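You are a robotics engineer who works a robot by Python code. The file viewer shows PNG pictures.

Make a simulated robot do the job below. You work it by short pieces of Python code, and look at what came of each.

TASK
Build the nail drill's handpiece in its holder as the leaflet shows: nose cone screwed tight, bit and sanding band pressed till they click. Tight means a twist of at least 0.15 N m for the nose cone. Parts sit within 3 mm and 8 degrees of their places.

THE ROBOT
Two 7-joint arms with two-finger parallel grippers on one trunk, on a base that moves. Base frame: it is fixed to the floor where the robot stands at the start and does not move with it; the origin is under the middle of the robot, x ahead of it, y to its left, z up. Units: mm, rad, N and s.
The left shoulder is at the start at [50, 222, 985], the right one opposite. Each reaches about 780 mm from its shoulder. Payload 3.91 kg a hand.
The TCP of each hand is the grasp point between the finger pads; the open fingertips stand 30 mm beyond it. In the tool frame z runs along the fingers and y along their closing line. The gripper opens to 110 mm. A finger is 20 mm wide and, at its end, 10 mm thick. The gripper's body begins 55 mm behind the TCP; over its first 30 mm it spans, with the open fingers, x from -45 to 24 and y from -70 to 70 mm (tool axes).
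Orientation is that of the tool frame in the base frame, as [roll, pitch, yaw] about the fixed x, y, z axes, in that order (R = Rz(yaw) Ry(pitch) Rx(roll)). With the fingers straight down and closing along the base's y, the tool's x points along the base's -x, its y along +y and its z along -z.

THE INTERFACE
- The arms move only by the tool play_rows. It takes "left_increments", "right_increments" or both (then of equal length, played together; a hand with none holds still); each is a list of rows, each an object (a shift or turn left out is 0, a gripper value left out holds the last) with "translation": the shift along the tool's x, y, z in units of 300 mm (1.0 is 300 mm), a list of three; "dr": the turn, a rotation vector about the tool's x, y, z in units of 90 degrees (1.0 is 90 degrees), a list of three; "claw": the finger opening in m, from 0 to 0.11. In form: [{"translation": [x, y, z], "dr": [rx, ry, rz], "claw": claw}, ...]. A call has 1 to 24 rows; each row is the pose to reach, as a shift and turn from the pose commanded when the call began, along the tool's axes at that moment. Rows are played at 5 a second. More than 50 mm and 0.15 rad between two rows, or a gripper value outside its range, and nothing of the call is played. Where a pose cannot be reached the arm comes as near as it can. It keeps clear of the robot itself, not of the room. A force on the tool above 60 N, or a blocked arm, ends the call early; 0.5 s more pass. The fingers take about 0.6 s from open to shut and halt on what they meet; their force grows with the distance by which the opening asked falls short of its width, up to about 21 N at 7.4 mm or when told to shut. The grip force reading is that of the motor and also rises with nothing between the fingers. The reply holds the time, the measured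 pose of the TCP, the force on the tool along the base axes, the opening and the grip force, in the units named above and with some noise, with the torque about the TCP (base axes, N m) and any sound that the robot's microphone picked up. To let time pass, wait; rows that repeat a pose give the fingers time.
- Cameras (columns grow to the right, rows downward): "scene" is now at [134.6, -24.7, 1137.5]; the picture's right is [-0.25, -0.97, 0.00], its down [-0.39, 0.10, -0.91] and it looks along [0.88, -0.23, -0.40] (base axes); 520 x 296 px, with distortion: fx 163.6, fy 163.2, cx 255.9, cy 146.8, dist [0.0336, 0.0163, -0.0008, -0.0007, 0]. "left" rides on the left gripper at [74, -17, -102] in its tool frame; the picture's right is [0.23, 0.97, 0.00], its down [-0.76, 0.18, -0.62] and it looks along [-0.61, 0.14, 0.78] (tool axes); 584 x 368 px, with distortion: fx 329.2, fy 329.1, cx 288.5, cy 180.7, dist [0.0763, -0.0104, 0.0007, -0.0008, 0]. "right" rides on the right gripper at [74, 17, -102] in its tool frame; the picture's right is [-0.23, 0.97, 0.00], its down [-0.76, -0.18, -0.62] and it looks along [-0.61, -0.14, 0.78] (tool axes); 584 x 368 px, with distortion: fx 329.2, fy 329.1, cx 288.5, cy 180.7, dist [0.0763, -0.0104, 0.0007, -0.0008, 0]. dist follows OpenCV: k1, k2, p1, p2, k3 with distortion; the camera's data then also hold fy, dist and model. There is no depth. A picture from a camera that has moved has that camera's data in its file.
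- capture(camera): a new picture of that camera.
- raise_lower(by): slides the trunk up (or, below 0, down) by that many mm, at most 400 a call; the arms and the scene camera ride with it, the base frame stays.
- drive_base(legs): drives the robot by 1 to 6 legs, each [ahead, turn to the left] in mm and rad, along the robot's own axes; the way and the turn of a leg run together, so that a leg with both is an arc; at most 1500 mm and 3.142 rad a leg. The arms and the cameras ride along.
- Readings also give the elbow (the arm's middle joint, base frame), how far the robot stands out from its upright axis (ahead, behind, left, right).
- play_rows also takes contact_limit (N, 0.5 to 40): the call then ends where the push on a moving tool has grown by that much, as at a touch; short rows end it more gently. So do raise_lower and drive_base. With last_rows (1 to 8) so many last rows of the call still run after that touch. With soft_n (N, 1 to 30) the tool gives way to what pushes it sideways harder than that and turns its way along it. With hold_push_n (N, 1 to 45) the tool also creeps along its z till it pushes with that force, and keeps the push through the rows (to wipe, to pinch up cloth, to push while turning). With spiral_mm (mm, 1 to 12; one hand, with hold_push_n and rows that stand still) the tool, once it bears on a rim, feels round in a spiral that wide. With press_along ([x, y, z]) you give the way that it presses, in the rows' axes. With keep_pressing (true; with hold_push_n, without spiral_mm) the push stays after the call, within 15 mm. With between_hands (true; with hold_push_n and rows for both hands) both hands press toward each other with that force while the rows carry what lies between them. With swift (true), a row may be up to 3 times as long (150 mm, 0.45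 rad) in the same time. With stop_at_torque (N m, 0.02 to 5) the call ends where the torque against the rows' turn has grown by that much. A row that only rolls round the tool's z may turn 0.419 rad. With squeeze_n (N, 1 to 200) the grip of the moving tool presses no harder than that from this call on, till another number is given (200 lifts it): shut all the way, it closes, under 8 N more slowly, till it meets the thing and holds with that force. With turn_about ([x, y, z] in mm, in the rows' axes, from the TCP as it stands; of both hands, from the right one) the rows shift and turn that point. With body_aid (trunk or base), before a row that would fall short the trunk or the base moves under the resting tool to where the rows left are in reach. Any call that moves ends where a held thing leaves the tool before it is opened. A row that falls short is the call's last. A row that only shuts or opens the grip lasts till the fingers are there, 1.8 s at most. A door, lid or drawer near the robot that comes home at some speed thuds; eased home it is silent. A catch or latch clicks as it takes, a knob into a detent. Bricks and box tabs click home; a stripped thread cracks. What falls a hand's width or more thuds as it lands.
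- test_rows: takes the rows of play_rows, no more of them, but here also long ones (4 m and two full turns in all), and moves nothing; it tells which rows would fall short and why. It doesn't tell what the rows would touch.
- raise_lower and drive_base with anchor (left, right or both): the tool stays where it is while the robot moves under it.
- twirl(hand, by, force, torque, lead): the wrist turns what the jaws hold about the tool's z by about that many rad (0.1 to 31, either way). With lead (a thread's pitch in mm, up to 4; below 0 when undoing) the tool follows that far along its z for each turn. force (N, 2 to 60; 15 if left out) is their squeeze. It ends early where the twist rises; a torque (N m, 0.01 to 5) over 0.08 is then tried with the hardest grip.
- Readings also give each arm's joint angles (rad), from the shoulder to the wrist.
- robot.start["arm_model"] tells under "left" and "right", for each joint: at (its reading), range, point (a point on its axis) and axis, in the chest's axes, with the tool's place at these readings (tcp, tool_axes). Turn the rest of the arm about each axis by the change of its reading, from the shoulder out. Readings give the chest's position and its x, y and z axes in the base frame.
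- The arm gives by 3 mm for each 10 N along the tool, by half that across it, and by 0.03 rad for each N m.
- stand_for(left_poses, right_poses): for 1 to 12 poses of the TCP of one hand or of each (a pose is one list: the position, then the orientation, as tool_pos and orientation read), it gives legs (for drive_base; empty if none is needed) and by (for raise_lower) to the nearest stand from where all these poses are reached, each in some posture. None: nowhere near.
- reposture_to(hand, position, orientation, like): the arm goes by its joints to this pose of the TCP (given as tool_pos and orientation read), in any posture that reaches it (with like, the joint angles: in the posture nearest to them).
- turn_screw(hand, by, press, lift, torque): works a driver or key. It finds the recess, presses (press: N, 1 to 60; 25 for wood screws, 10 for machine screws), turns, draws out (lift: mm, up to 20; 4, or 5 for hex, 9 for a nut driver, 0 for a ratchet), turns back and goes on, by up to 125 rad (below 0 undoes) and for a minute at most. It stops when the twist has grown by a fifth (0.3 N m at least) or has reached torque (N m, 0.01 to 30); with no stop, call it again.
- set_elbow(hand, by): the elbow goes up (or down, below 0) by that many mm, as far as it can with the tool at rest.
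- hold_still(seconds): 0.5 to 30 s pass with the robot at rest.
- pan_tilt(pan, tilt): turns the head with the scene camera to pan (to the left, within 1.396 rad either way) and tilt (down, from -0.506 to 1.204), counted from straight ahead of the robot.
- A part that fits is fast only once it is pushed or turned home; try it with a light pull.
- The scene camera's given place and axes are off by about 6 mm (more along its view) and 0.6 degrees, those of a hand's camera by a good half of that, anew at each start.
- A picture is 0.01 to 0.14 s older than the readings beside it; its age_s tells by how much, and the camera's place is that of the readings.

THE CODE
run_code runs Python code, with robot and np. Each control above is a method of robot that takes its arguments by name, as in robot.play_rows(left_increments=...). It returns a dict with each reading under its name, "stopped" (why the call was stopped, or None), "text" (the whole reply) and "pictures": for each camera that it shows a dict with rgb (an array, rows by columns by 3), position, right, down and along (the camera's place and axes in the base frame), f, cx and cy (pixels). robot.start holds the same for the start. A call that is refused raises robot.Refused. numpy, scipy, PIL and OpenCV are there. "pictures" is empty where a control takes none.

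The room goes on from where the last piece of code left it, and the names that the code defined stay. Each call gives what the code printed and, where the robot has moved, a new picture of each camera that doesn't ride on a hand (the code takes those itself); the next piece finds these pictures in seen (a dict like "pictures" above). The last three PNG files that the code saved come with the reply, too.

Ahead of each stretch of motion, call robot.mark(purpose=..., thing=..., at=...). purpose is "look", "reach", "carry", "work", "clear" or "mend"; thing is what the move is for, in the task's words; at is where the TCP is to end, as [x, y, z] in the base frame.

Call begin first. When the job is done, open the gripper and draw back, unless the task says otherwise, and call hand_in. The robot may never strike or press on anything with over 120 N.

Request:
begin()

```text
The code runs in /workdir/runs/start0.
time: 0.0
left_tool_pos: [386.0, 118.1, 1116.5]
left_orientation: [3.141, 0.0, -3.139]
left_ft_force: [0.2, -0.3, 0.9]
left_wrist_torque: [0.01, 0.0, -0.01]
left_finger_gap: 109.6
left_grasp_force: 0.1
left_joint angles: [2.318, 0.461, -1.546, 1.388, -0.932, 2.011, -2.058]
left_elbow: [253.3, 339.6, 1174.1]
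right_tool_pos: [356.9, -248.8, 1050.5]
right_orientation: [-3.14, -0.001, 3.141]
right_ft_force: [-0.4, 0.3, -0.7]
right_wrist_torque: [0.02, -0.01, 0.0]
right_finger_gap: 110.1
right_grasp_force: 0.0
right_joint angles: [-0.267, 2.395, 0.724, 1.777, -0.731, 1.658, -2.477]
right_elbow: [125.8, -415.5, 1199.3]
trunk travel left (down, up): [-227.0, 256.0]
robot x, y, heading: [-1.1, 0.1, -0.005]
stands out: [432.0, 293.0, 399.0, 490.0]
chest position: [-0.3, -1.2, 984.7]
chest axes: [[1.0, 0.0, 0.0], [0.0, 1.0, 0.0], [0.0, 0.0, 1.0]]
head pan, tilt: [-0.255, 0.417]
at 0 s; pictures: scene
```

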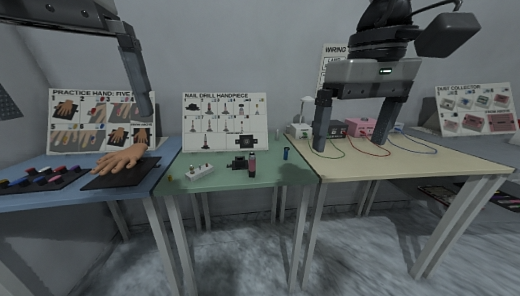

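```python
import numpy as np, cv2
from PIL import Image
print(robot.start.keys())
print(robot.start['arm_model'])
def save(p, name, scale=1, crop=None):
    a = p['rgb'] if isinstance(p, dict) else p
    if crop: a = a[crop[1]:crop[3], crop[0]:crop[2]]
    a = cv2.resize(np.ascontiguousarray(a), None, fx=scale, fy=scale, interpolation=cv2.INTER_CUBIC)
    Image.fromarray(a).save(name)
r = robot.capture(camera='scene'); ps = r['pictures']['scene']
print({k:v for k,v in ps.items() if k!='rgb'})
save(ps,'s.png',6,(150,80,330,210))
for c in ['left','right']:
    r = robot.capture(camera=c); p = r['pictures'][c]
    print({k:v for k,v in p.items() if k!='rgb'})
    save(p,c+'.png',2)
print(r.keys())
```

```text
dict_keys(['stopped', 'text', 'time', 'left_tool_pos', 'left_orientation', 'left_ft_force', 'left_wrist_torque', 'left_finger_gap', 'left_grasp_force', 'left_joint angles', 'left_elbow', 'right_tool_pos', 'right_orientation', 'right_ft_force', 'right_wrist_torque', 'right_finger_gap', 'right_grasp_force', 'right_joint angles', 'right_elbow', 'trunk travel left (down, up)', 'robot x, y, heading', 'stands out', 'chest position', 'chest axes', 'head pan, tilt', 'pictures', 'arm_model'])
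{'left': {'at': [2.3171, 0.46059, -1.54584, 1.38719, -0.93201, 2.00992, -2.05757], 'range': [[-1.15192, 2.96706], [-0.40143, 2.56563], [-2.56563, 2.56563], [0.03491, 2.51327], [-2.86234, 2.86234], [-2.00713, 2.00713], [-3.00197, 3.00197]], 'point': [[50.0, 157.8, 0.0], [50.0, 222.2, 0.0], [108.7, 261.9, 54.3], [251.9, 336.6, 187.4], [302.8, 274.9, 237.4], [385.9, 118.4, 320.7], [385.9, 118.4, 265.7]], 'axis': [[0.0, -1.0, 0.0], [-0.6789, 0.0, 0.7342], [-0.6577, -0.4445, -0.6082], [0.6868, -0.0223, -0.7265], [-0.4242, 0.7993, -0.4256], [0.8833, 0.4688, 0.0], [-0.0002, 0.0004, 1.0]], 'slides': [False, False, False, False, False, False, False], 'tcp': [385.9, 118.3, 130.7], 'tool_axes': [[-1.0, -0.0012, -0.0002], [-0.0012, 1.0, -0.0004], [0.0002, -0.0004, -1.0]]}, 'right': {'at': [-0.26756, 2.39442, 0.72484, 1.77605, -0.73182, 1.65824, -2.47662], 'range': [[-1.15192, 2.96706], [-0.40143, 2.56563], [-2.56563, 2.56563], [0.03491, 2.51327], [-2.86234, 2.86234], [-2.00713, 2.00713], [-3.00197, 3.00197]], 'point': [[50.0, -157.8, 0.0], [50.0, -222.2, 0.0], [67.3, -282.9, 63.2], [124.5, -414.8, 215.3], [204.0, -369.4, 238.2], [357.5, -249.0, 255.3], [357.5, -249.0, 200.3]], 'axis': [[0.0, -1.0, 0.0], [-0.9644, 0.0, 0.2644], [0.1939, -0.6796, 0.7075], [-0.505, 0.5492, 0.6659], [0.7839, 0.6147, 0.0875], [-0.6171, 0.7869, 0.0004], [-0.0001, 0.0004, -1.0]], 'slides': [False, False, False, False, False, False, False], 'tcp': [357.5, -249.0, 65.3], 'tool_axes': [[-1.0, -0.0002, 0.0001], [-0.0002, 1.0, 0.0004], [-0.0001, 0.0004, -1.0]]}}
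{'position': array([ 134.6,  -24.7, 1137.5]), 'right': array([-0.2527, -0.9675,  0.    ]), 'down': array([-0.3917,  0.1023, -0.9144]), 'along': array([ 0.8847, -0.2311, -0.4048]), 'f': 163.6, 'cx': 255.9, 'cy': 146.8, 'fy': 163.2, 'dist': array([ 0.0336,  0.0163, -0.0008, -0.0007,  0.    ]), 'model': 'radial', 'age_s': 0.032}
{'position': array([ 311.8,  100.8, 1217.3]), 'right': array([-0.2286,  0.9735, -0.0019]), 'down': array([0.7612, 0.18  , 0.623 ]), 'along': array([ 0.6069,  0.1409, -0.7822]), 'f': 329.2, 'cx': 288.5, 'cy': 180.7, 'fy': 329.1, 'dist': array([ 0.0763, -0.0104,  0.0007, -0.0008,  0.    ]), 'model': 'radial', 'age_s': 0.045}
{'position': array([ 283.7, -230.4, 1153.1]), 'right': array([2.267e-01, 9.740e-01, 4.000e-04]), 'down': array([ 0.7611, -0.1773,  0.624 ]), 'along': array([ 0.6077, -0.1411, -0.7815]), 'f': 329.2, 'cx': 288.5, 'cy': 180.7, 'fy': 329.1, 'dist': array([ 0.0763, -0.0104,  0.0007, -0.0008,  0.    ]), 'model': 'radial', 'age_s': 0.043}
dict_keys(['stopped', 'text', 'taken', 'pictures'])
at 0 s; pictures: s.png, left.png, right.png
```

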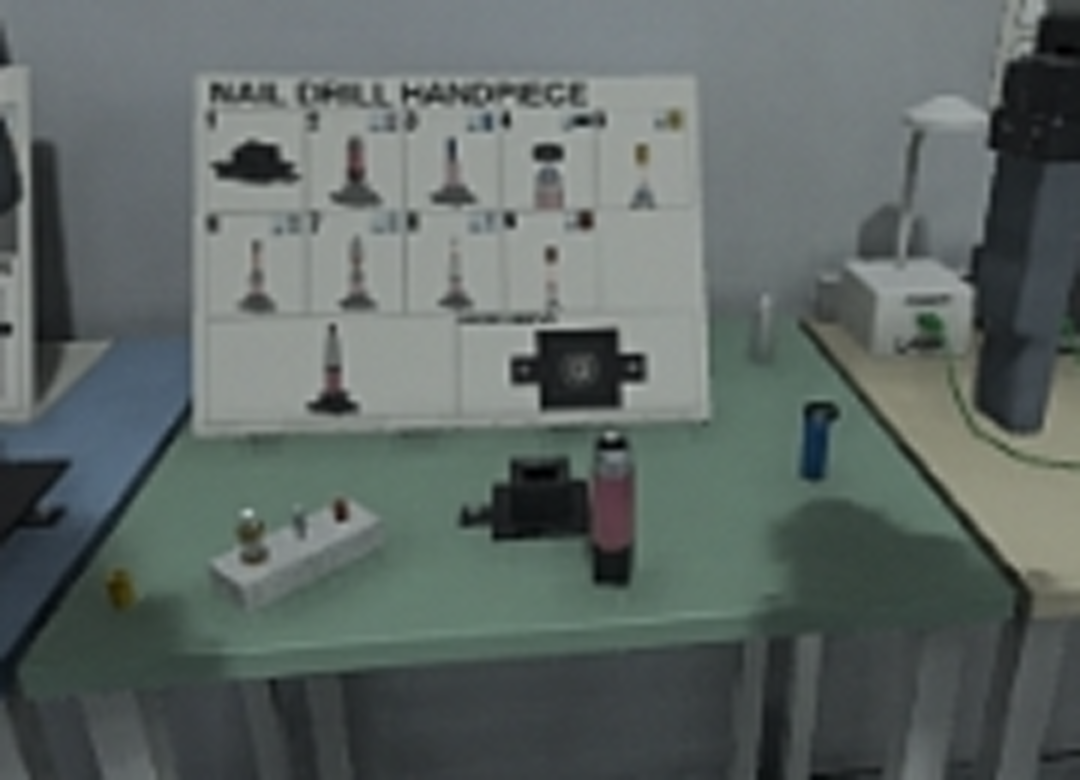

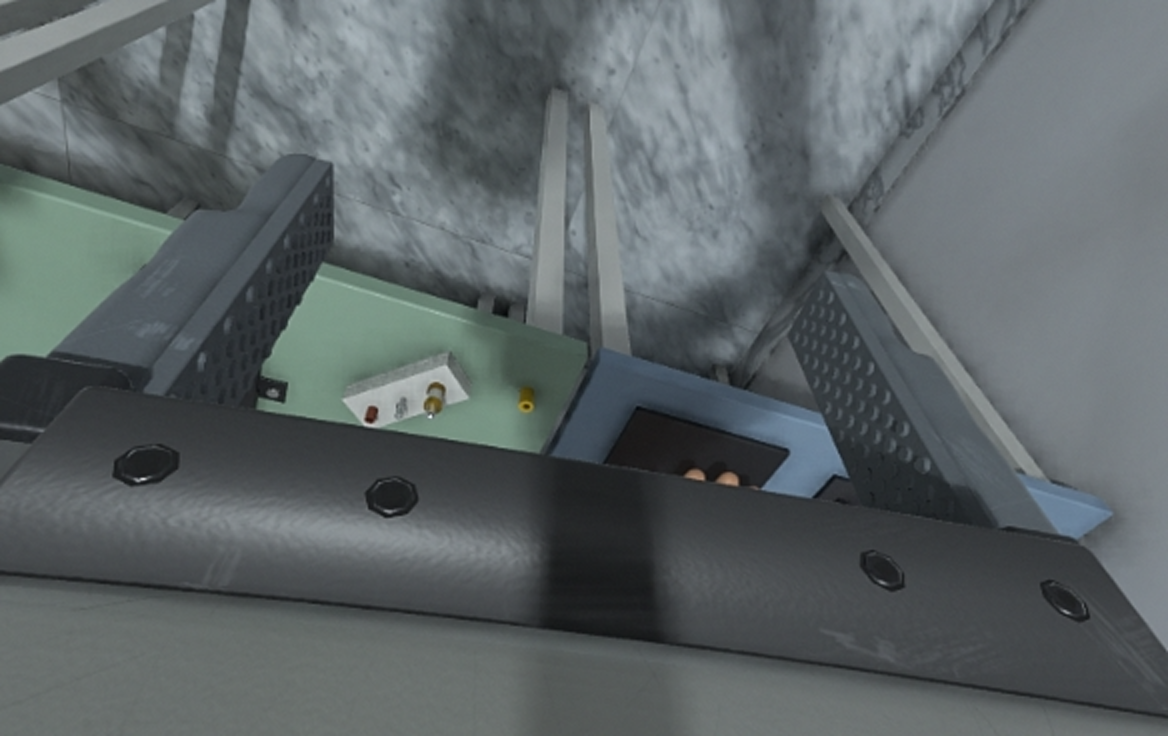

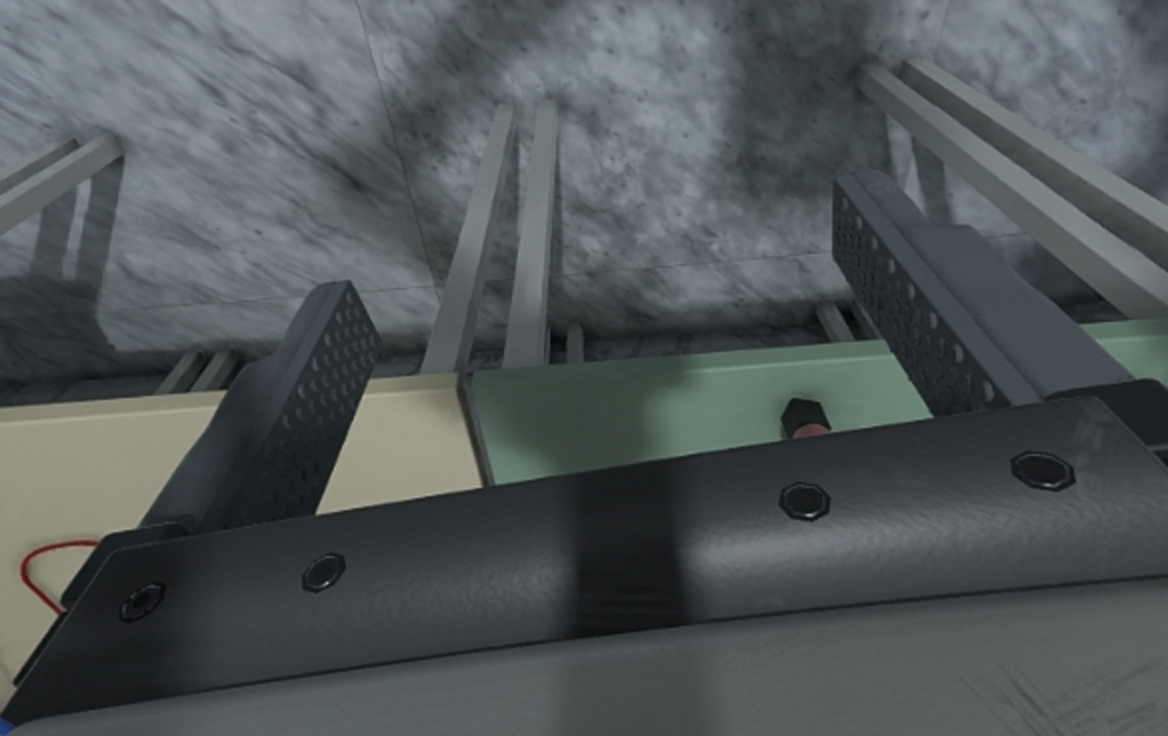

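```python
from scipy.spatial.transform import Rotation as Rot
def cap(c, n=1):
    ps=[robot.capture(camera=c)['pictures'][c] for _ in range(n)]
    p=dict(ps[-1])
    if n>1:
        p['rgb']=np.clip(np.mean([q['rgb'].astype(float) for q in ps],0)+.5,0,255).astype(np.uint8)
        for k in ['position','right','down','along']:
            p[k]=np.mean([q[k] for q in ps],0)
    return p
def Kof(p): return np.array([[p['f'],0,p['cx']],[0,p.get('fy',p['f']),p['cy']],[0,0,1.]])
def Rof(p): return np.array([p['right'],p['down'],p['along']]).T
def ray(p,uv):
    x=cv2.undistortPoints(np.array([[uv]],float),Kof(p),np.array(p['dist']))[0,0]
    d=Rof(p)@np.array([x[0],x[1],1]); return np.array(p['position'],float), d/np.linalg.norm(d)
def onz(p,uv,z):
    o,d=ray(p,uv); return o+d*(z-o[2])/d[2]
def proj(p,X):
    X=np.atleast_2d(X).astype(float); Xc=(X-p['position'])@Rof(p)
    return cv2.projectPoints(Xc,np.zeros(3),np.zeros(3),Kof(p),np.array(p['dist']))[0].reshape(-1,2)
def tri(obs):
    A=np.zeros((3,3));b=np.zeros(3);rs=[]
    for p,uv in obs:
        o,d=ray(p,uv);M=np.eye(3)-np.outer(d,d);A+=M;b+=M@o;rs.append((o,M))
    X=np.linalg.solve(A,b); return X,[np.linalg.norm(M@(X-o)) for o,M in rs]
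np.set_printoptions(precision=2,suppress=True,linewidth=150)
S0=cap('scene',16);L0=cap('left',6);R0=cap('right',6)
save(S0,'s.png',10,(178,88,272,156))
save(S0,'s2.png',8,(155,120,325,200))
save(L0,'l.png',8,(120,160,290,230))
print(tri([(S0,(170,179.5)),(L0,(263,196))]))
print(tri([(S0,(252,176)),(R0,(402,208))]))
print(tri([(S0,(320,178.5)),(R0,(233,193))]))
```

```text
(array([677.79, 142.69, 798.79]), [np.float64(1.0151829642466563), np.float64(1.0151829642465928)])
(array([ 658.66, -142.98,  780.36]), [np.float64(5.235280313160909), np.float64(5.235280313160845)])
(array([ 573.35, -384.23,  781.58]), [np.float64(3.1568540038467807), np.float64(3.156854003846949)])
at 0 s; pictures: s.png, s2.png, l.png
```

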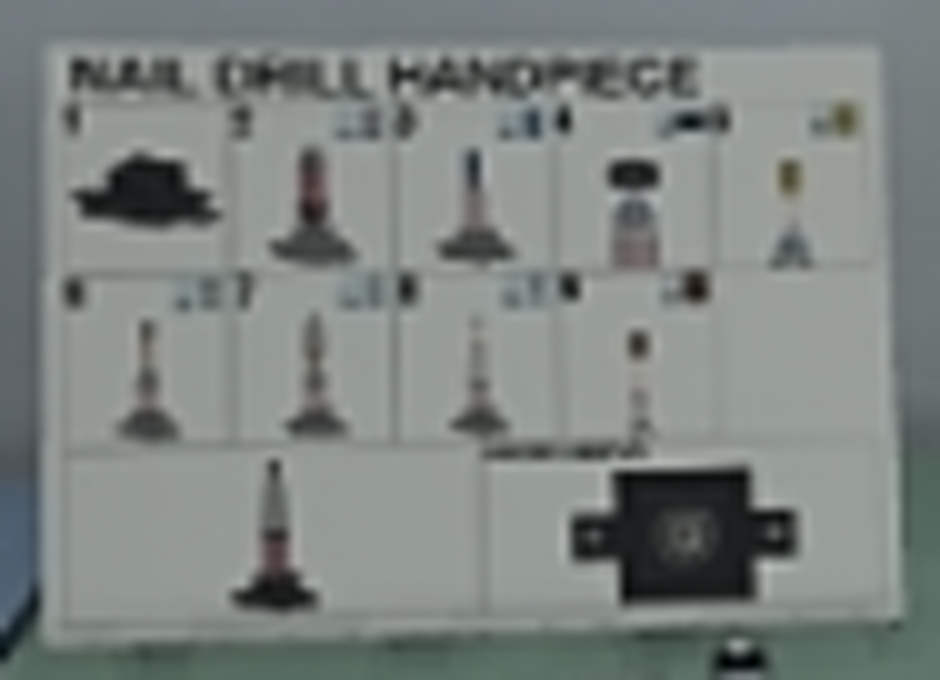

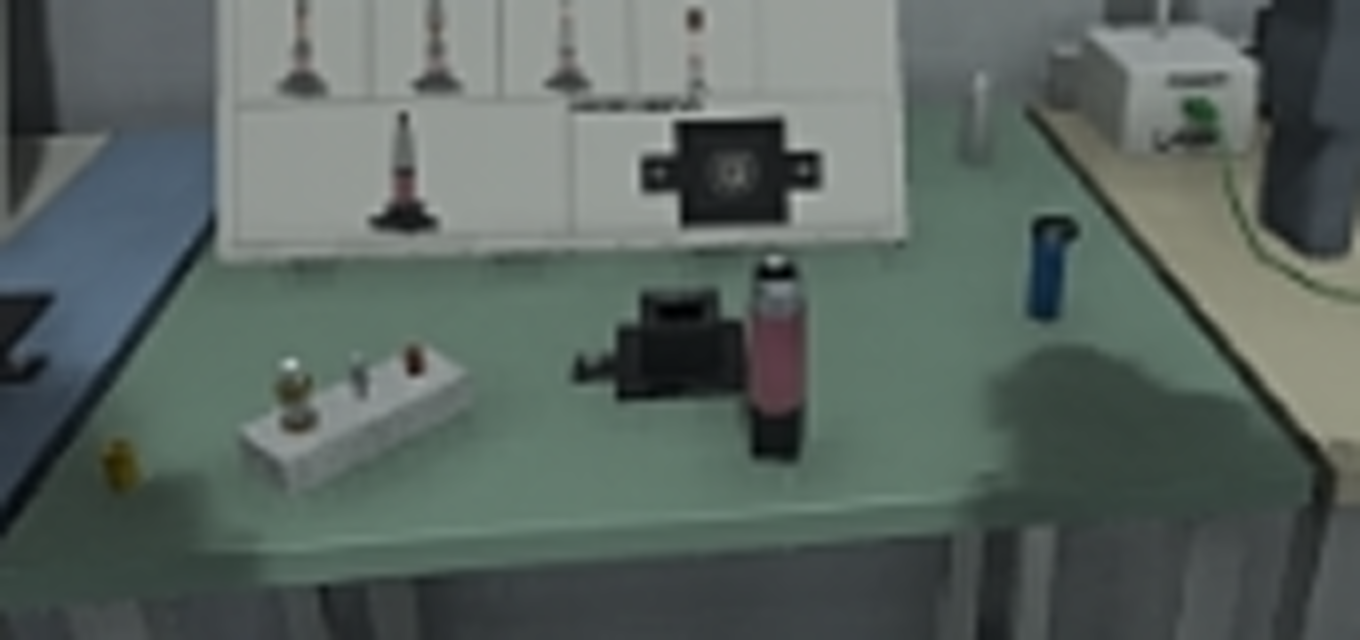

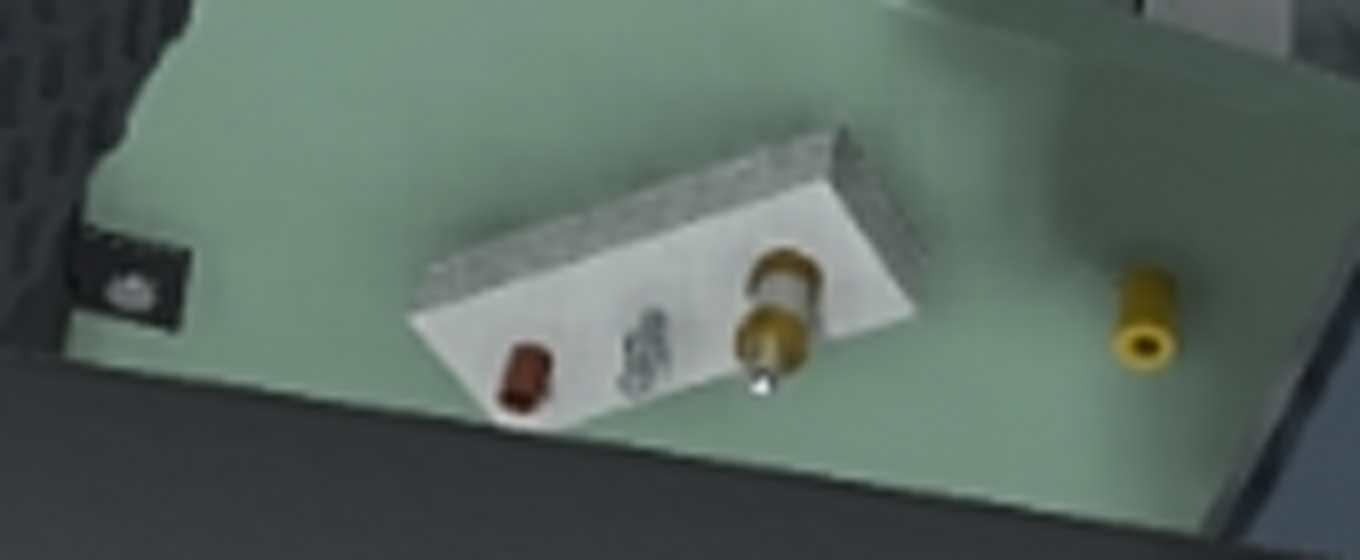

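```python
def s2(u,v): return (155+(u+.5)/8-.5,120+(v+.5)/8-.5)
for n,uv in dict(yellow=(122,485),body=(776,455),holderFL=(617,400),holderFR=(745,393),blue=(1045,318),ring=(1055,235),cone=(975,160),leafL=(222,265),leafR=(905,240),tFR=(1320,465),tBR=(1028,105),tFL=(0,565),blockF=(290,492),blockR=(472,400)).items():
    print(n,onz(S0,s2(*uv),790))
print(onz(L0,(295,174),790),onz(L0,(165,138),790),onz(L0,(5,92),790))
print(onz(R0,(235,194),790),onz(R0,(440,177),790))
save(S0,'s.png',3)
```

```text
yellow [686.51 147.49 790.  ]
body [ 634.06 -138.52  790.  ]
holderFL [701.03 -72.95 790.  ]
holderFR [ 691.29 -135.96  790.  ]
blue [ 726.96 -314.72  790.  ]
ring [ 828.64 -366.71  790.  ]
cone [ 964.85 -365.29  790.  ]
leafL [915.35 137.42 790.  ]
leafR [ 845.56 -271.98  790.  ]
tFR [ 564.12 -377.77  790.  ]
tBR [1069.48 -451.73  790.  ]
tFL [639.75 182.49 790.  ]
blockF [661.43  75.75 790.  ]
blockR [719.46  -3.36 790.  ]
[627.27 184.9  790.  ] [606.41 -19.73 790.  ] [ 583.68 -218.14  790.  ]
[ 572.49 -377.35  790.  ] [607.05 -90.9  790.  ]
at 0 s; pictures: s.png
```

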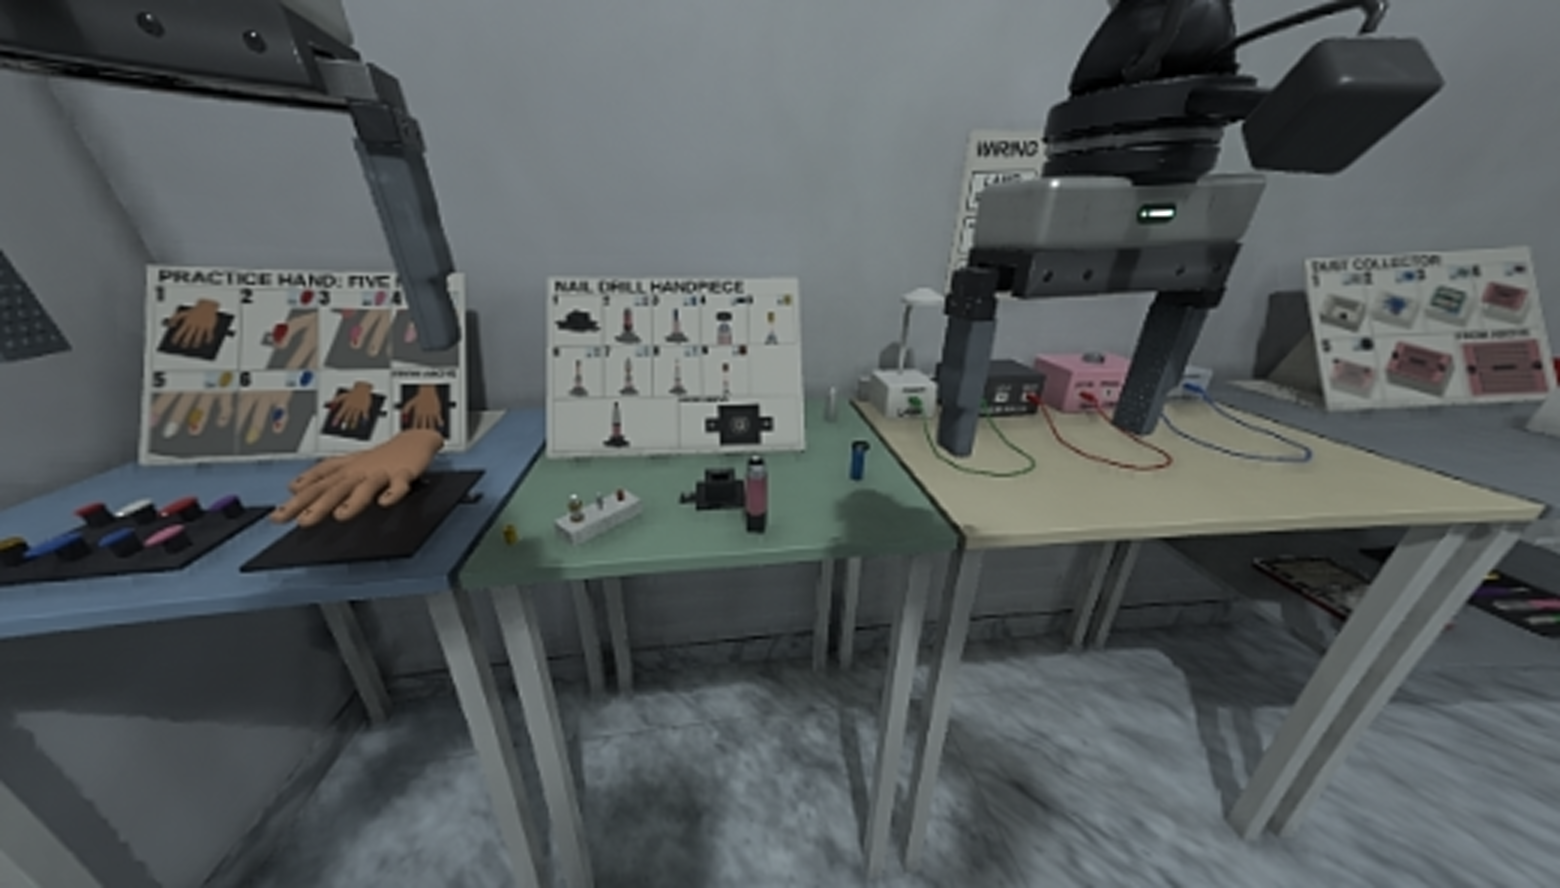

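```python
D=[np.pi,0,np.pi-0.11]
lp=[[686,147,805]+D,[690,60,840]+D,[730,-110,920]+D,[730,-110,1060]+D]
rp=[[634,-138,870]+D,[727,-314,830]+D,[828,-366,810]+D,[965,-365,830]+D,[965,-365,950]+D,[730,-110,880]+D,[730,-110,1060]+D]
print(robot.stand_for(left_poses=lp,right_poses=rp))
print(robot.stand_for(left_poses=lp,right_poses=rp[:3]+rp[5:]))
AM=robot.start['arm_model']
def fk(h,q):
    m=AM[h];R=np.eye(3);t=np.zeros(3);pts=[]
    for i in range(7):
        a=np.array(m['axis'][i]);p=np.array(m['point'][i]);pts.append(R@p+t)
        Ri=Rot.from_rotvec(a/np.linalg.norm(a)*(q[i]-m['at'][i])).as_matrix()
        t=R@(p-Ri@p)+t;R=R@Ri
    return R@np.array(m['tcp'])+t, R@np.array(m['tool_axes']).T, pts
print(fk('left',robot.start['left_joint angles'])[:2])
# legs
for uv in [(552,92),(597,110)]: print(onz(L0,(uv[0]/2,uv[1]/2),0))
for uv in [(505,105),(547,105),(870,68),(912,64)]: print(onz(R0,(uv[0]/2,uv[1]/2),0))
```

```text
{'stopped': None, 'text': 'legs: [[0.0, -0.197], [382.4, 0.0], [0.0, 0.459]]\nby: 200.0', 'legs': [[0.0, -0.197], [382.4, 0.0], [0.0, 0.459]], 'by': 200.0, 'pictures': {}}
{'stopped': None, 'text': 'legs: [[0.0, -0.197], [382.4, 0.0], [0.0, 0.197]]\nby: 0.0', 'legs': [[0.0, -0.197], [382.4, 0.0], [0.0, 0.197]], 'by': 0.0, 'pictures': {}}
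(array([385.61, 118.59, 130.88]), array([[-1., -0.,  0.],
       [-0.,  1.,  0.],
       [-0.,  0., -1.]]))
[673.67 138.06   0.  ]
[685.07 223.03  -0.  ]
[ 610.98 -431.22    0.  ]
[ 626.8  -361.88    0.  ]
[694.76 162.58   0.  ]
[705.12 226.62   0.  ]
at 0 s; pictures: scene
```

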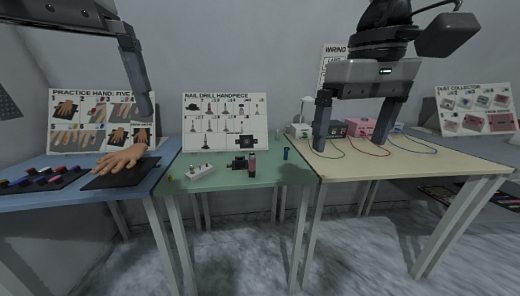

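```python
from scipy.optimize import least_squares
def Rdown(yaw): return Rot.from_euler('xyz',[np.pi,0,np.pi+yaw]).as_matrix()
def ik(h,P,R,stand,q0=None,w=0.02):
    x,y,hd,zc=stand
    Rb=Rot.from_euler('z',hd).as_matrix();Pc=Rb.T@(np.array(P)-[x,y,zc]);Rc=Rb.T@R
    rg=np.array(AM[h]['range']);q0=np.array(AM[h]['at'] if q0 is None else q0);q0=np.clip(q0,rg[:,0]+.02,rg[:,1]-.02)
    def f(q):
        p,r,_=fk(h,q)
        return np.r_[(p-Pc)/10,Rot.from_matrix(r@Rc.T).as_rotvec()*20,w*(q-q0)]
    s=least_squares(f,q0,bounds=(rg[:,0],rg[:,1]),max_nfev=60)
    return s.x,np.linalg.norm(s.fun[:6])*10
for st in [(375,-75,0,985),(375,-75,0.1,1085),(375,-75,0.15,1135),(375,-75,0.26,1185)]:
    print(st)
    for h,pl in [('left',lp),('right',rp)]:
        for p in pl:
            q,e=ik(h,p[:3],Rdown(-0.1),st);print('  ',h,p[:3],q,round(e,1))
```

```text
(375, -75, 0, 985)
   left [686, 147, 805] [ 1.89  1.12 -1.88  2.36 -1.49  1.46 -2.04] 0.0
   left [690, 60, 840] [ 1.92  0.78 -1.77  2.27 -1.34  1.45 -1.79] 0.0
   left [730, -110, 920] [ 2.04  0.16 -1.66  1.69 -1.11  1.51 -1.75] 0.0
   left [730, -110, 1060] [ 2.26  0.1  -1.54  1.37 -0.91  1.79 -1.89] 0.0
   right [634, -138, 870] [-1.15  2.57  1.5   2.34 -1.21  1.4  -1.31] 13.7
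   right [727, -314, 830] [-0.52  2.42  0.41  2.19 -1.07  0.97 -2.18] 0.0
   right [828, -366, 810] [-0.82  2.4   0.53  1.74 -1.06  1.08 -2.47] 0.0
   right [965, -365, 830] [-1.15  2.57  0.86  1.09 -1.03  1.28 -2.71] 19.6
   right [965, -365, 950] [-1.15  2.57  1.27  0.93 -1.26  1.66 -2.72] 19.1
   right [730, -110, 880] [-1.15  2.57  1.42  2.06 -1.23  1.36 -1.6 ] 37.1
   right [730, -110, 1060] [-0.84  2.57  1.57  1.8  -0.88  1.62 -1.74] 53.7
(375, -75, 0.1, 1085)
   left [686, 147, 805] [ 1.64  0.92 -2.    2.22 -1.77  1.25 -2.02] 0.0
   left [690, 60, 840] [ 1.68  0.62 -1.89  2.18 -1.65  1.31 -1.79] 0.0
   left [730, -110, 920] [ 1.85  0.04 -1.76  1.69 -1.31  1.37 -1.75] 0.0
   left [730, -110, 1060] [ 2.1   0.04 -1.6   1.53 -1.04  1.59 -1.86] 0.0
   right [634, -138, 870] [-1.15  2.57  1.08  2.46 -1.53  1.1  -1.15] 15.2
   right [727, -314, 830] [-0.76  2.29  0.29  2.25 -1.49  0.81 -1.91] 0.0
   right [828, -366, 810] [-0.97  2.29  0.41  1.79 -1.26  0.86 -2.36] 0.0
   right [965, -365, 830] [-1.15  2.57  0.45  1.19 -0.8   0.94 -2.77] 16.5
   right [965, -365, 950] [-1.04  2.55  0.63  1.06 -0.87  1.32 -2.78] 0.0
   right [730, -110, 880] [-1.15  2.57  1.09  2.14 -1.4   1.1  -1.49] 27.3
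   right [730, -110, 1060] [-1.07  2.57  1.57  1.95 -1.08  1.62 -1.55] 14.3
(375, -75, 0.15, 1135)
   left [686, 147, 805] [ 1.52  0.81 -2.04  2.1  -1.87  1.16 -2.03] 0.0
   left [690, 60, 840] [ 1.56  0.54 -1.94  2.08 -1.77  1.25 -1.81] 0.0
   left [730, -110, 920] [ 1.76 -0.04 -1.83  1.64 -1.39  1.29 -1.76] 0.0
   left [730, -110, 1060] [ 2.02 -0.01 -1.65  1.56 -1.12  1.5  -1.85] 0.0
   right [634, -138, 870] [-1.15  2.57  0.85  2.47 -1.73  0.93 -1.07] 25.9
   right [727, -314, 830] [-0.93  2.21  0.29  2.23 -1.72  0.77 -1.78] 0.0
   right [828, -366, 810] [-1.09  2.24  0.39  1.77 -1.36  0.76 -2.3 ] 0.0
   right [965, -365, 830] [-1.15  2.57  0.27  1.28 -0.69  0.74 -2.81] 26.7
   right [965, -365, 950] [-1.09  2.45  0.62  1.15 -0.94  1.21 -2.73] 0.0
   right [730, -110, 880] [-1.15  2.57  0.91  2.17 -1.51  0.93 -1.43] 31.9
   right [730, -110, 1060] [-1.05  2.57  1.4   2.02 -1.12  1.5  -1.5 ] 0.0
(375, -75, 0.26, 1185)
   left [686, 147, 805] [ 1.41  0.62 -2.06  1.91 -1.92  1.08 -2.09] 0.0
   left [690, 60, 840] [ 1.46  0.38 -1.99  1.91 -1.84  1.18 -1.89] 0.0
   left [730, -110, 920] [ 1.65 -0.18 -1.89  1.5  -1.47  1.24 -1.84] 0.0
   left [730, -110, 1060] [ 1.93 -0.14 -1.69  1.51 -1.21  1.43 -1.9 ] 0.0
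   right [634, -138, 870] [-1.15  2.57  0.6   2.48 -1.98  0.76 -0.89] 35.7
   right [727, -314, 830] [-1.05  2.05  0.22  2.21 -1.97  0.74 -1.65] 0.0
   right [828, -366, 810] [-1.15  2.16  0.26  1.76 -1.45  0.6  -2.23] 0.0
   right [965, -365, 830] [-1.15  2.57  0.01  1.36 -0.43  0.53 -2.95] 34.3
   right [965, -365, 950] [-1.02  2.35  0.37  1.27 -0.88  1.02 -2.74] 0.0
   right [730, -110, 880] [-1.15  2.57  0.69  2.2  -1.65  0.77 -1.28] 30.0
   right [730, -110, 1060] [-0.75  2.57  0.92  2.18 -1.05  1.13 -1.53] 0.0
at 0 s; pictures: none, as the robot has not moved
```

```python
qR=[2.0,0.6,-1.7,1.8,-1.2,1.5,-2.0]
for st in [(375,-75,0,1035),(375,-75,0.1,1085),(375,-75,0.15,1135),(340,-70,0.15,1085)]:
    print(st)
    for h,pl in [('right',rp)]:
        for p in pl:
            q,e=ik(h,p[:3],Rdown(-0.1),st,qR);print('  ',h,p[:3],q,round(e,1),fk(h,q)[2][3])
```

```text
(375, -75, 0, 1035)
   right [634, -138, 870] [ 1.94  0.47 -1.79  2.35 -1.36  1.31 -1.23] 0.0 [ 307.54 -338.75   95.34]
   right [727, -314, 830] [ 1.84  1.1  -1.94  2.19 -1.54  1.4  -1.97] 0.0 [ 198.61 -478.64   33.94]
   right [828, -366, 810] [ 1.77  0.98 -1.96  1.73 -1.49  1.34 -2.33] 0.0 [ 227.81 -459.98   28.99]
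   right [965, -365, 830] [ 1.67  0.55 -1.87  0.9  -1.35  1.43 -2.72] 0.0 [ 312.66 -362.22   20.16]
   right [965, -365, 950] [ 1.86  0.51 -1.82  0.81 -1.31  1.67 -2.76] 0.0 [ 309.55 -350.36   72.17]
   right [730, -110, 880] [ 1.91  0.39 -1.8   1.96 -1.31  1.36 -1.53] 0.0 [ 318.6  -316.14   89.6 ]
   right [730, -110, 1060] [ 2.22  0.36 -1.61  1.7  -0.94  1.68 -1.69] 0.0 [ 277.72 -309.77  171.69]
(375, -75, 0.1, 1085)
   right [634, -138, 870] [ 1.77  0.55 -1.86  2.42 -1.6   1.32 -1.09] 0.0 [ 309.29 -362.06   47.  ]
   right [727, -314, 830] [ 1.74  1.24 -2.02  2.25 -1.71  1.31 -1.93] 0.0 [ 162.53 -498.28   10.68]
   right [828, -366, 810] [ 1.71  1.13 -2.02  1.79 -1.59  1.23 -2.29] 0.0 [ 193.43 -483.58   10.48]
   right [965, -365, 830] [ 1.61  0.73 -1.91  1.05 -1.38  1.32 -2.66] 0.0 [ 283.98 -407.25    3.19]
   right [965, -365, 950] [ 1.83  0.74 -1.87  1.06 -1.35  1.56 -2.66] 0.0 [ 276.09 -409.4    53.29]
   right [730, -110, 880] [ 1.81  0.5  -1.88  2.06 -1.47  1.31 -1.43] 0.0 [ 314.5  -347.28   58.27]
   right [730, -110, 1060] [ 2.17  0.5  -1.68  1.89 -1.02  1.58 -1.58] 0.0 [ 274.49 -348.6   150.42]
(375, -75, 0.15, 1135)
   right [634, -138, 870] [ 1.58  0.6  -1.92  2.43 -1.83  1.34 -1.04] 0.0 [ 306.52 -374.45   -4.36]
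   right [727, -314, 830] [ 1.63  1.28 -2.1   2.23 -1.86  1.19 -1.89] 0.0 [ 152.64 -502.29   -3.98]
   right [828, -366, 810] [ 1.61  1.16 -2.08  1.77 -1.65  1.11 -2.27] 0.0 [ 184.19 -488.61   -4.17]
   right [965, -365, 830] [ 1.53  0.79 -1.94  1.06 -1.4   1.21 -2.65] 0.0 [ 272.25 -420.47  -17.1 ]
   right [965, -365, 950] [ 1.76  0.85 -1.9   1.15 -1.38  1.46 -2.62] 0.0 [ 258.64 -432.69   34.1 ]
   right [730, -110, 880] [ 1.69  0.54 -1.93  2.08 -1.63  1.26 -1.37] 0.0 [ 313.3  -360.43   23.8 ]
   right [730, -110, 1060] [ 2.1   0.58 -1.74  2.02 -1.12  1.5  -1.5 ] 0.0 [ 276.98 -367.74  127.66]
(340, -70, 0.15, 1085)
   right [634, -138, 870] [ 1.79  0.66 -1.89  2.37 -1.58  1.32 -1.21] 0.0 [ 291.8  -390.67   46.41]
   right [727, -314, 830] [ 1.75  1.27 -2.01  2.15 -1.68  1.31 -2.01] 0.0 [ 154.45 -501.46   10.07]
   right [828, -366, 810] [ 1.7   1.13 -2.02  1.67 -1.55  1.24 -2.37] 0.0 [ 192.51 -484.12    9.4 ]
   right [965, -365, 830] [ 1.58  0.69 -1.89  0.83 -1.35  1.35 -2.78] 0.0 [ 291.71 -396.99   -5.  ]
   right [965, -365, 950] [ 1.8   0.7  -1.86  0.84 -1.34  1.58 -2.78] 0.0 [ 285.56 -398.79   48.24]
   right [730, -110, 880] [ 1.81  0.57 -1.89  1.99 -1.46  1.32 -1.52] 0.0 [ 304.58 -367.62   55.16]
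   right [730, -110, 1060] [ 2.15  0.56 -1.71  1.83 -1.06  1.62 -1.65] 0.0 [ 271.52 -364.38  140.41]
at 0 s; pictures: none, as the robot has not moved
```

```python
def s1(u,v): return (178+(u+.5)/10-.5,88+(v+.5)/10-.5)
BL=onz(S0,s1(42,648),792);BR=onz(S0,s1(905,620),792)
for z in range(1020,1100,10):
    a=onz(S0,s1(48,45),z);b=onz(S0,s1(882,45),z);print(z,a,b,np.linalg.norm(a-b))
print(BL,BR,np.linalg.norm(BL-BR))
```

```text
1020 [1429.81  164.14 1020.  ] [1315.79 -406.48 1020.  ] 581.9032308960047
1030 [1319.58  148.07 1030.  ] [1215.26 -373.99 1030.  ] 532.3795516708128
1040 [1209.35  132.   1040.  ] [1114.74 -341.5  1040.  ] 482.8558724456209
1050 [1099.12  115.92 1050.  ] [1014.21 -309.01 1050.  ] 433.3321932204291
1060 [ 988.89   99.85 1060.  ] [ 913.68 -276.52 1060.  ] 383.80851399523715
1070 [ 878.66   83.78 1070.  ] [ 813.16 -244.02 1070.  ] 334.2848347700452
1080 [ 768.43   67.71 1080.  ] [ 712.63 -211.53 1080.  ] 284.7611555448534
1090 [ 658.19   51.64 1090.  ] [ 612.1  -179.04 1090.  ] 235.2374763196615
[915.52 139.59 792.  ] [ 841.15 -272.37  792.  ] 418.62136150236853
at 0 s; pictures: none, as the robot has not moved
```

```python
ST=dict(robot.start)
def upd(r):
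    for k,v in r.items():
        if k not in('pictures',): ST[k]=v
    return r
def pose(h,r=None):
    r=r or ST
    return np.array(r[h+'_tool_pos'],float),Rot.from_euler('xyz',r[h+'_orientation']).as_matrix()
# camera in tool
CT={}
for h,p in [('left',L0),('right',R0)]:
    P,R=pose(h); CT[h]=(R.T@(p['position']-P),R.T@Rof(p)); print(h,CT[h][0]);print(np.round(CT[h][1].T,4).tolist())
def toolR_for_cam(h,yaw,pit):
    al=np.array([np.cos(yaw)*np.cos(pit),np.sin(yaw)*np.cos(pit),-np.sin(pit)]);ri=np.array([-np.sin(yaw),np.cos(yaw),0]);dn=np.cross(al,ri)
    return Rot.from_matrix(np.array([ri,dn,al]).T@CT[h][1].T).as_matrix()
stand=(370,-78,0.08,985)
Rw=toolR_for_cam('right',-0.05,np.radians(18)); Pw=np.array([670,-95,1125])-Rw@CT['right'][0]
Rb=Rot.from_euler('z',stand[2]).as_matrix()
Pl=Rb.T@(Pw-[stand[0],stand[1],0]);Rl=Rb.T@Rw
q,e=ik('right',Pw,Rw,stand,[1.9,0.7,-1.7,1.8,-1.0,1.3,-1.8]);print(Pw,Pl,q,e,fk('right',q)[2][3],Rot.from_matrix(Rl).as_euler('xyz'))
def vcam(h,P,R):
    p=dict(L0 if h=='left' else R0);p['position']=P+R@CT[h][0];M=R@CT[h][1];p['right'],p['down'],p['along']=M.T;return p
print(proj(vcam('right',Pw,Rw),[[1050,108,1054],[970,-295,1054],[960,129,880],[885,-280,880]]))
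```

```text
left [  74.24  -17.05 -100.81]
[[0.2261, 0.9741, 0.0025], [-0.7617, 0.1784, -0.6229], [-0.6073, 0.1389, 0.7823]]
right [  73.31   18.19 -102.56]
[[-0.2261, 0.9741, -0.0022], [-0.7606, -0.1778, -0.6245], [-0.6086, -0.1395, 0.7811]]
[ 789.26 -102.34 1080.88] [ 415.97  -57.77 1080.88] [ 2.35  0.4  -1.58  1.75 -1.39  1.68 -1.91] 0.007570553709531076 [ 250.96 -320.09  197.57] [-2.99  0.56 -3.  ]
[[489.07 222.95]
 [ 91.1  210.81]
 [529.    32.4 ]
 [ 80.45 -14.76]]
at 0 s; pictures: none, as the robot has not moved
```

```python
Rw=toolR_for_cam('right',0.03,np.radians(14)); Pw=np.array([612,-125,1140])-Rw@CT['right'][0]
Pl=Rb.T@(Pw-[stand[0],stand[1],0]);Rl=Rb.T@Rw
q,e=ik('right',Pw,Rw,stand,[1.9,0.7,-1.7,1.8,-1.0,1.3,-1.8]);print(Pw,Pl,q,e,fk('right',q)[2][3],Rot.from_matrix(Rl).as_euler('xyz'))
print(proj(vcam('right',Pw,Rw),[[1050,108,1054],[970,-295,1054],[960,129,880],[885,-280,880]]))
def eul(R): return [float(x) for x in Rot.from_matrix(R).as_euler('xyz')]
def L(x): return [float(v) for v in x]
if e<1:
    robot.mark(purpose='look',thing='leaflet',at=L(Pw))
    r=upd(robot.reposture_to(hand='right',position=L(Pl),orientation=eul(Rl),like=L(q)));print(r['text'])
    p=cap('right',4);save(p['rgb'][::-1,::-1],'r.png',2);R1=p
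```

```text
[ 734.25 -122.7  1104.32] [ 359.51  -73.67 1104.32] [ 2.46  0.51 -1.51  1.93 -1.31  1.69 -1.89] 0.013109270186475785 [ 218.49 -348.88  211.1 ] [-2.97  0.63 -2.91]
[[451.08 198.62]
 [121.5  182.47]
 [491.87  41.85]
 [115.27 -17.94]]
Traceback (most recent call last):
  File "code9", line 10, in <module>
    r=upd(robot.reposture_to(hand='right',position=L(Pl),orientation=eul(Rl),like=L(q)));print(r['text'])
          ~~~~~~~~~~~~~~~~~~^^^^^^^^^^^^^^^^^^^^^^^^^^^^^^^^^^^^^^^^^^^^^^^^^^^^^^^^^^^
Refused: it found no way there; nothing moved
at 0 s; pictures: scene
```

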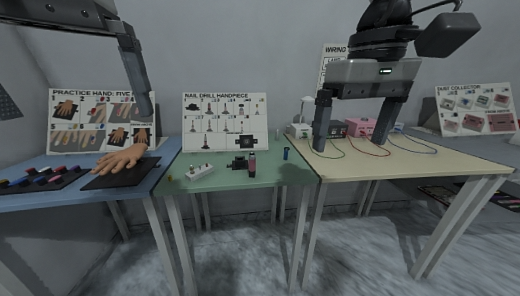

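```python
q0=np.array(ST['right_joint angles'])
def pathdev(h,q0,q1,pr=False):
    a=fk(h,q0)[0];b=fk(h,q1)[0];dev=0;sink=0
    for s in np.linspace(0,1,21):
        p=fk(h,q0+(q1-q0)*s)[0];u=np.clip((p-a)@(b-a)/max((b-a)@(b-a),1e-6),0,1)
        dev=max(dev,np.linalg.norm(p-a-u*(b-a)));sink=max(sink,min(a[2],b[2])-p[2])
        if pr: print(p)
    return dev,sink
print(pathdev('right',q0,q,True))
```

```text
[ 357.25 -248.86   65.11]
[ 350.37 -287.37   77.22]
[ 341.44 -321.1    82.87]
[ 332.8  -348.9    82.38]
[ 326.43 -369.85   76.84]
[ 323.7  -383.34   67.89]
[ 325.27 -389.05   57.5 ]
[ 331.04 -387.02   47.63]
[ 340.22 -377.59   40.  ]
[ 351.55 -361.38   35.83]
[ 363.46 -339.31   35.75]
[ 374.4  -312.49   39.74]
[ 383.01 -282.21   47.22]
[ 388.38 -249.84   57.18]
[ 390.11 -216.82   68.38]
[ 388.38 -184.53   79.61]
[ 383.88 -154.29   89.92]
[ 377.64 -127.24   98.76]
[ 370.83 -104.35  106.14]
[364.54 -86.34 112.65]
[359.52 -73.67 119.33]
(np.float64(143.9929511136241), np.float64(29.367479576524275))
at 0 s; pictures: none, as the robot has not moved
```

```python
Rw=toolR_for_cam('right',0.13,np.radians(17)); Pw=np.array([612,-185,1135])-Rw@CT['right'][0]
Pl=Rb.T@(Pw-[stand[0],stand[1],0]);Rl=Rb.T@Rw
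q,e=ik('right',Pw,Rw,stand,[1.9,0.7,-1.7,1.8,-1.0,1.3,-1.8]);print(Pw,Pl,q,e,fk('right',q)[2][3],Rot.from_matrix(Rl).as_euler('xyz'),pathdev('right',q0,q))
print(proj(vcam('right',Pw,Rw),[[1050,108,1054],[970,-295,1054],[960,129,880],[885,-280,880]]))
robot.mark(purpose='look',thing='leaflet',at=L(Pw))
r=upd(robot.reposture_to(hand='right',position=L(Pl),orientation=eul(Rl),like=L(q)));print(r['text'])
p=cap('right',4);save(p['rgb'][::-1,::-1],'r.png',2);R1=p
```

```text
[ 731.39 -170.77 1092.97] [ 352.82 -121.36 1092.97] [ 2.33  0.69 -1.37  2.03 -1.31  1.76 -2.03] 0.005091959359819841 [ 221.76 -397.73  169.37] [-2.99  0.58 -2.82] (np.float64(143.69378584980873), np.float64(31.315078284482865))
[[453.31 223.5 ]
 [139.69 201.91]
 [492.09  80.53]
 [151.6    3.17]]
Traceback (most recent call last):
  File "code11", line 7, in <module>
    r=upd(robot.reposture_to(hand='right',position=L(Pl),orientation=eul(Rl),like=L(q)));print(r['text'])
          ~~~~~~~~~~~~~~~~~~^^^^^^^^^^^^^^^^^^^^^^^^^^^^^^^^^^^^^^^^^^^^^^^^^^^^^^^^^^^
Refused: it found no way there; nothing moved
at 0 s; pictures: scene
```

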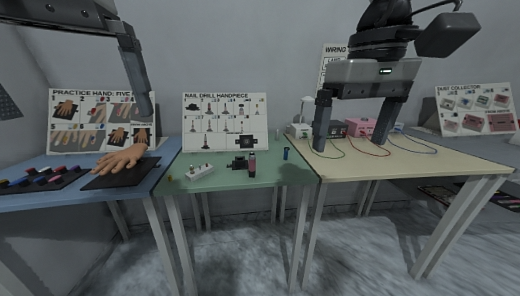

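```python
def row(P0,R0_,P,R,claw=None):
    d={'translation':L(R0_.T@(np.array(P)-P0)/300),'dr':L(Rot.from_matrix(R0_.T@R).as_rotvec()/(np.pi/2))}
    if claw is not None: d['claw']=float(claw)/1000
    return d
P0,Rr0=pose('right')
for P,R in [(Pl,Rl),(Pl+[60,-40,0],Rl),(Pl+[80,-100,-30],Rl),(np.array([380,-150,1050]),Rdown(0))]:
    print(P,robot.test_rows(right_increments=[row(P0,Rr0,P,R)])['text'])
```

```text
[ 352.82 -121.36 1092.97] every row is in reach
[ 412.82 -161.36 1092.97] every row is in reach
[ 432.82 -221.36 1062.97] every row is in reach
[ 380 -150 1050] every row is in reach
at 0 s; pictures: scene
```

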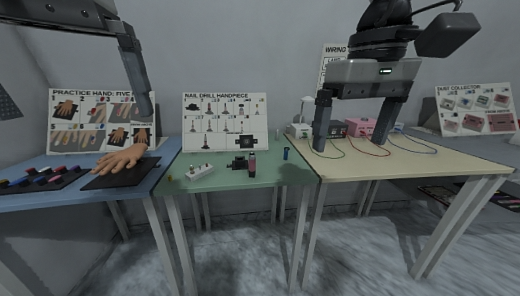

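```python
for P in [(356,-61,880),(356,-61,1060),(258,-81,870),(570,-334,830),(570,-334,950),(356,-140,880),(356,-140,1060)]:
    print(P,robot.test_rows(right_increments=[row(P0,Rr0,np.array(P),Rdown(-0.18))])['text'], ik('right',P,Rdown(-.18),(0,0,0,985)))
```

```text
(356, -61, 880) right hand would fall short: row 1 (row 1: joint 1, 2 at its end (1 is at the shoulder); short by 33.0 mm and 0.017 rad; another posture of the arm reaches the last pose; with body_aid the robot looks for a place from which the rows are in reach) (array([-1.15,  2.57,  1.42,  2.04, -1.23,  1.42, -1.54]), np.float64(18.76469136885802))
(356, -61, 1060) right hand would fall short: row 1 (row 1: joint 2 at its end (1 is at the shoulder); short by 58.0 mm and 0.052 rad; another posture of the arm reaches the last pose; with body_aid the robot looks for a place from which the rows are in reach) (array([-0.85,  2.57,  1.57,  1.77, -0.89,  1.69, -1.68]), np.float64(36.80762309480053))
(258, -81, 870) every row is in reach (array([-1.15,  2.57,  1.5 ,  2.35, -1.21,  1.44, -1.22]), np.float64(0.788804045333132))
(570, -334, 830) every row is in reach (array([-1.14,  2.57,  0.75,  1.  , -0.95,  1.33, -2.77]), np.float64(0.0006427568308795528))
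(570, -334, 950) every row is in reach (array([-1.13,  2.57,  1.17,  0.81, -1.21,  1.72, -2.77]), np.float64(0.0030787590999131215))
(356, -140, 880) every row is in reach (array([-0.68,  2.57,  0.85,  2.09, -0.97,  1.15, -1.85]), np.float64(0.0003703575073319334))
(356, -140, 1060) every row is in reach (array([-0.52,  2.57,  1.12,  1.72, -0.72,  1.67, -1.98]), np.float64(0.0005486015437544451))
at 0 s; pictures: scene
```

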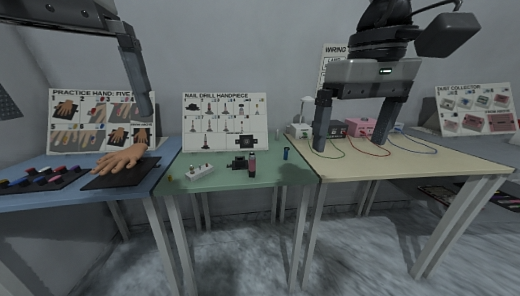

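```python
cands=[(0.13,17,[650,-185,1120]),(0.2,15,[640,-225,1100]),(0.3,15,[650,-280,1100]),(0.3,22,[650,-280,1100]),(0.2,30,[650,-280,1100])]
for yaw,pit,c in cands:
    Rw=toolR_for_cam('right',yaw,np.radians(pit)); Pw=np.array(c)-Rw@CT['right'][0]
    Pl=Rb.T@(Pw-[stand[0],stand[1],0]);Rl=Rb.T@Rw
    q,e=ik('right',Pw,Rw,stand,[2.1,0.8,-1.7,1.8,-1.0,1.3,-1.8]);print(Pl,q,e,pathdev('right',q0,q))
    robot.mark(purpose='look',thing='leaflet',at=L(Pw))
    try:
        r=upd(robot.reposture_to(hand='right',position=L(Pl),orientation=eul(Rl),like=L(q)));print(r['text'])
        p=cap('right',4);save(p['rgb'][::-1,::-1],'r.png',2);R1=p
        break
    except robot.Refused as ex: print('refused',ex)
```

```text
[ 390.7  -124.39 1077.97] [ 2.45  0.7  -1.64  1.98 -1.33  1.57 -2.13] 0.0018103374393535303 (np.float64(148.0300155691679), np.float64(41.87386071208841))
refused it found no way there; nothing moved
[ 378.3  -154.91 1062.19] [ 2.43  0.86 -1.61  2.12 -1.36  1.54 -2.21] 0.00012309065851700892 (np.float64(147.13164359958049), np.float64(44.26114465274013))
time: 6.0
left_tool_pos: [386.1, 118.1, 1116.5]
left_orientation: [3.141, 0.0, -3.139]
left_ft_force: [-0.1, 0.4, 1.0]
left_wrist_torque: [0.0, 0.01, -0.01]
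left_finger_gap: 109.6
left_grasp_force: 0.1
left_joint angles: [2.318, 0.461, -1.548, 1.388, -0.93, 2.009, -2.058]
left_elbow: [255.0, 336.8, 1172.1]
right_tool_pos: [377.7, -154.5, 1060.8]
right_orientation: [-2.976, 0.612, -2.746]
right_ft_force: [1.1, -0.3, 0.4]
right_wrist_torque: [0.01, -0.03, -0.01]
right_finger_gap: 110.1
right_grasp_force: 0.1
right_joint angles: [2.365, 0.862, -1.546, 2.122, -1.382, 1.58, -2.196]
right_elbow: [196.9, -434.4, 1133.7]
trunk travel left (down, up): [-227.0, 256.0]
robot x, y, heading: [-1.1, 0.1, -0.005]
stands out: [432.0, 293.0, 399.0, 494.0]
chest position: [-0.3, -1.2, 984.8]
chest axes: [[1.0, 0.0, 0.0], [0.0, 1.0, 0.0], [0.0, 0.0, 1.0]]
head pan, tilt: [-0.255, 0.417]
at 6 s; pictures: scene, r.png
```

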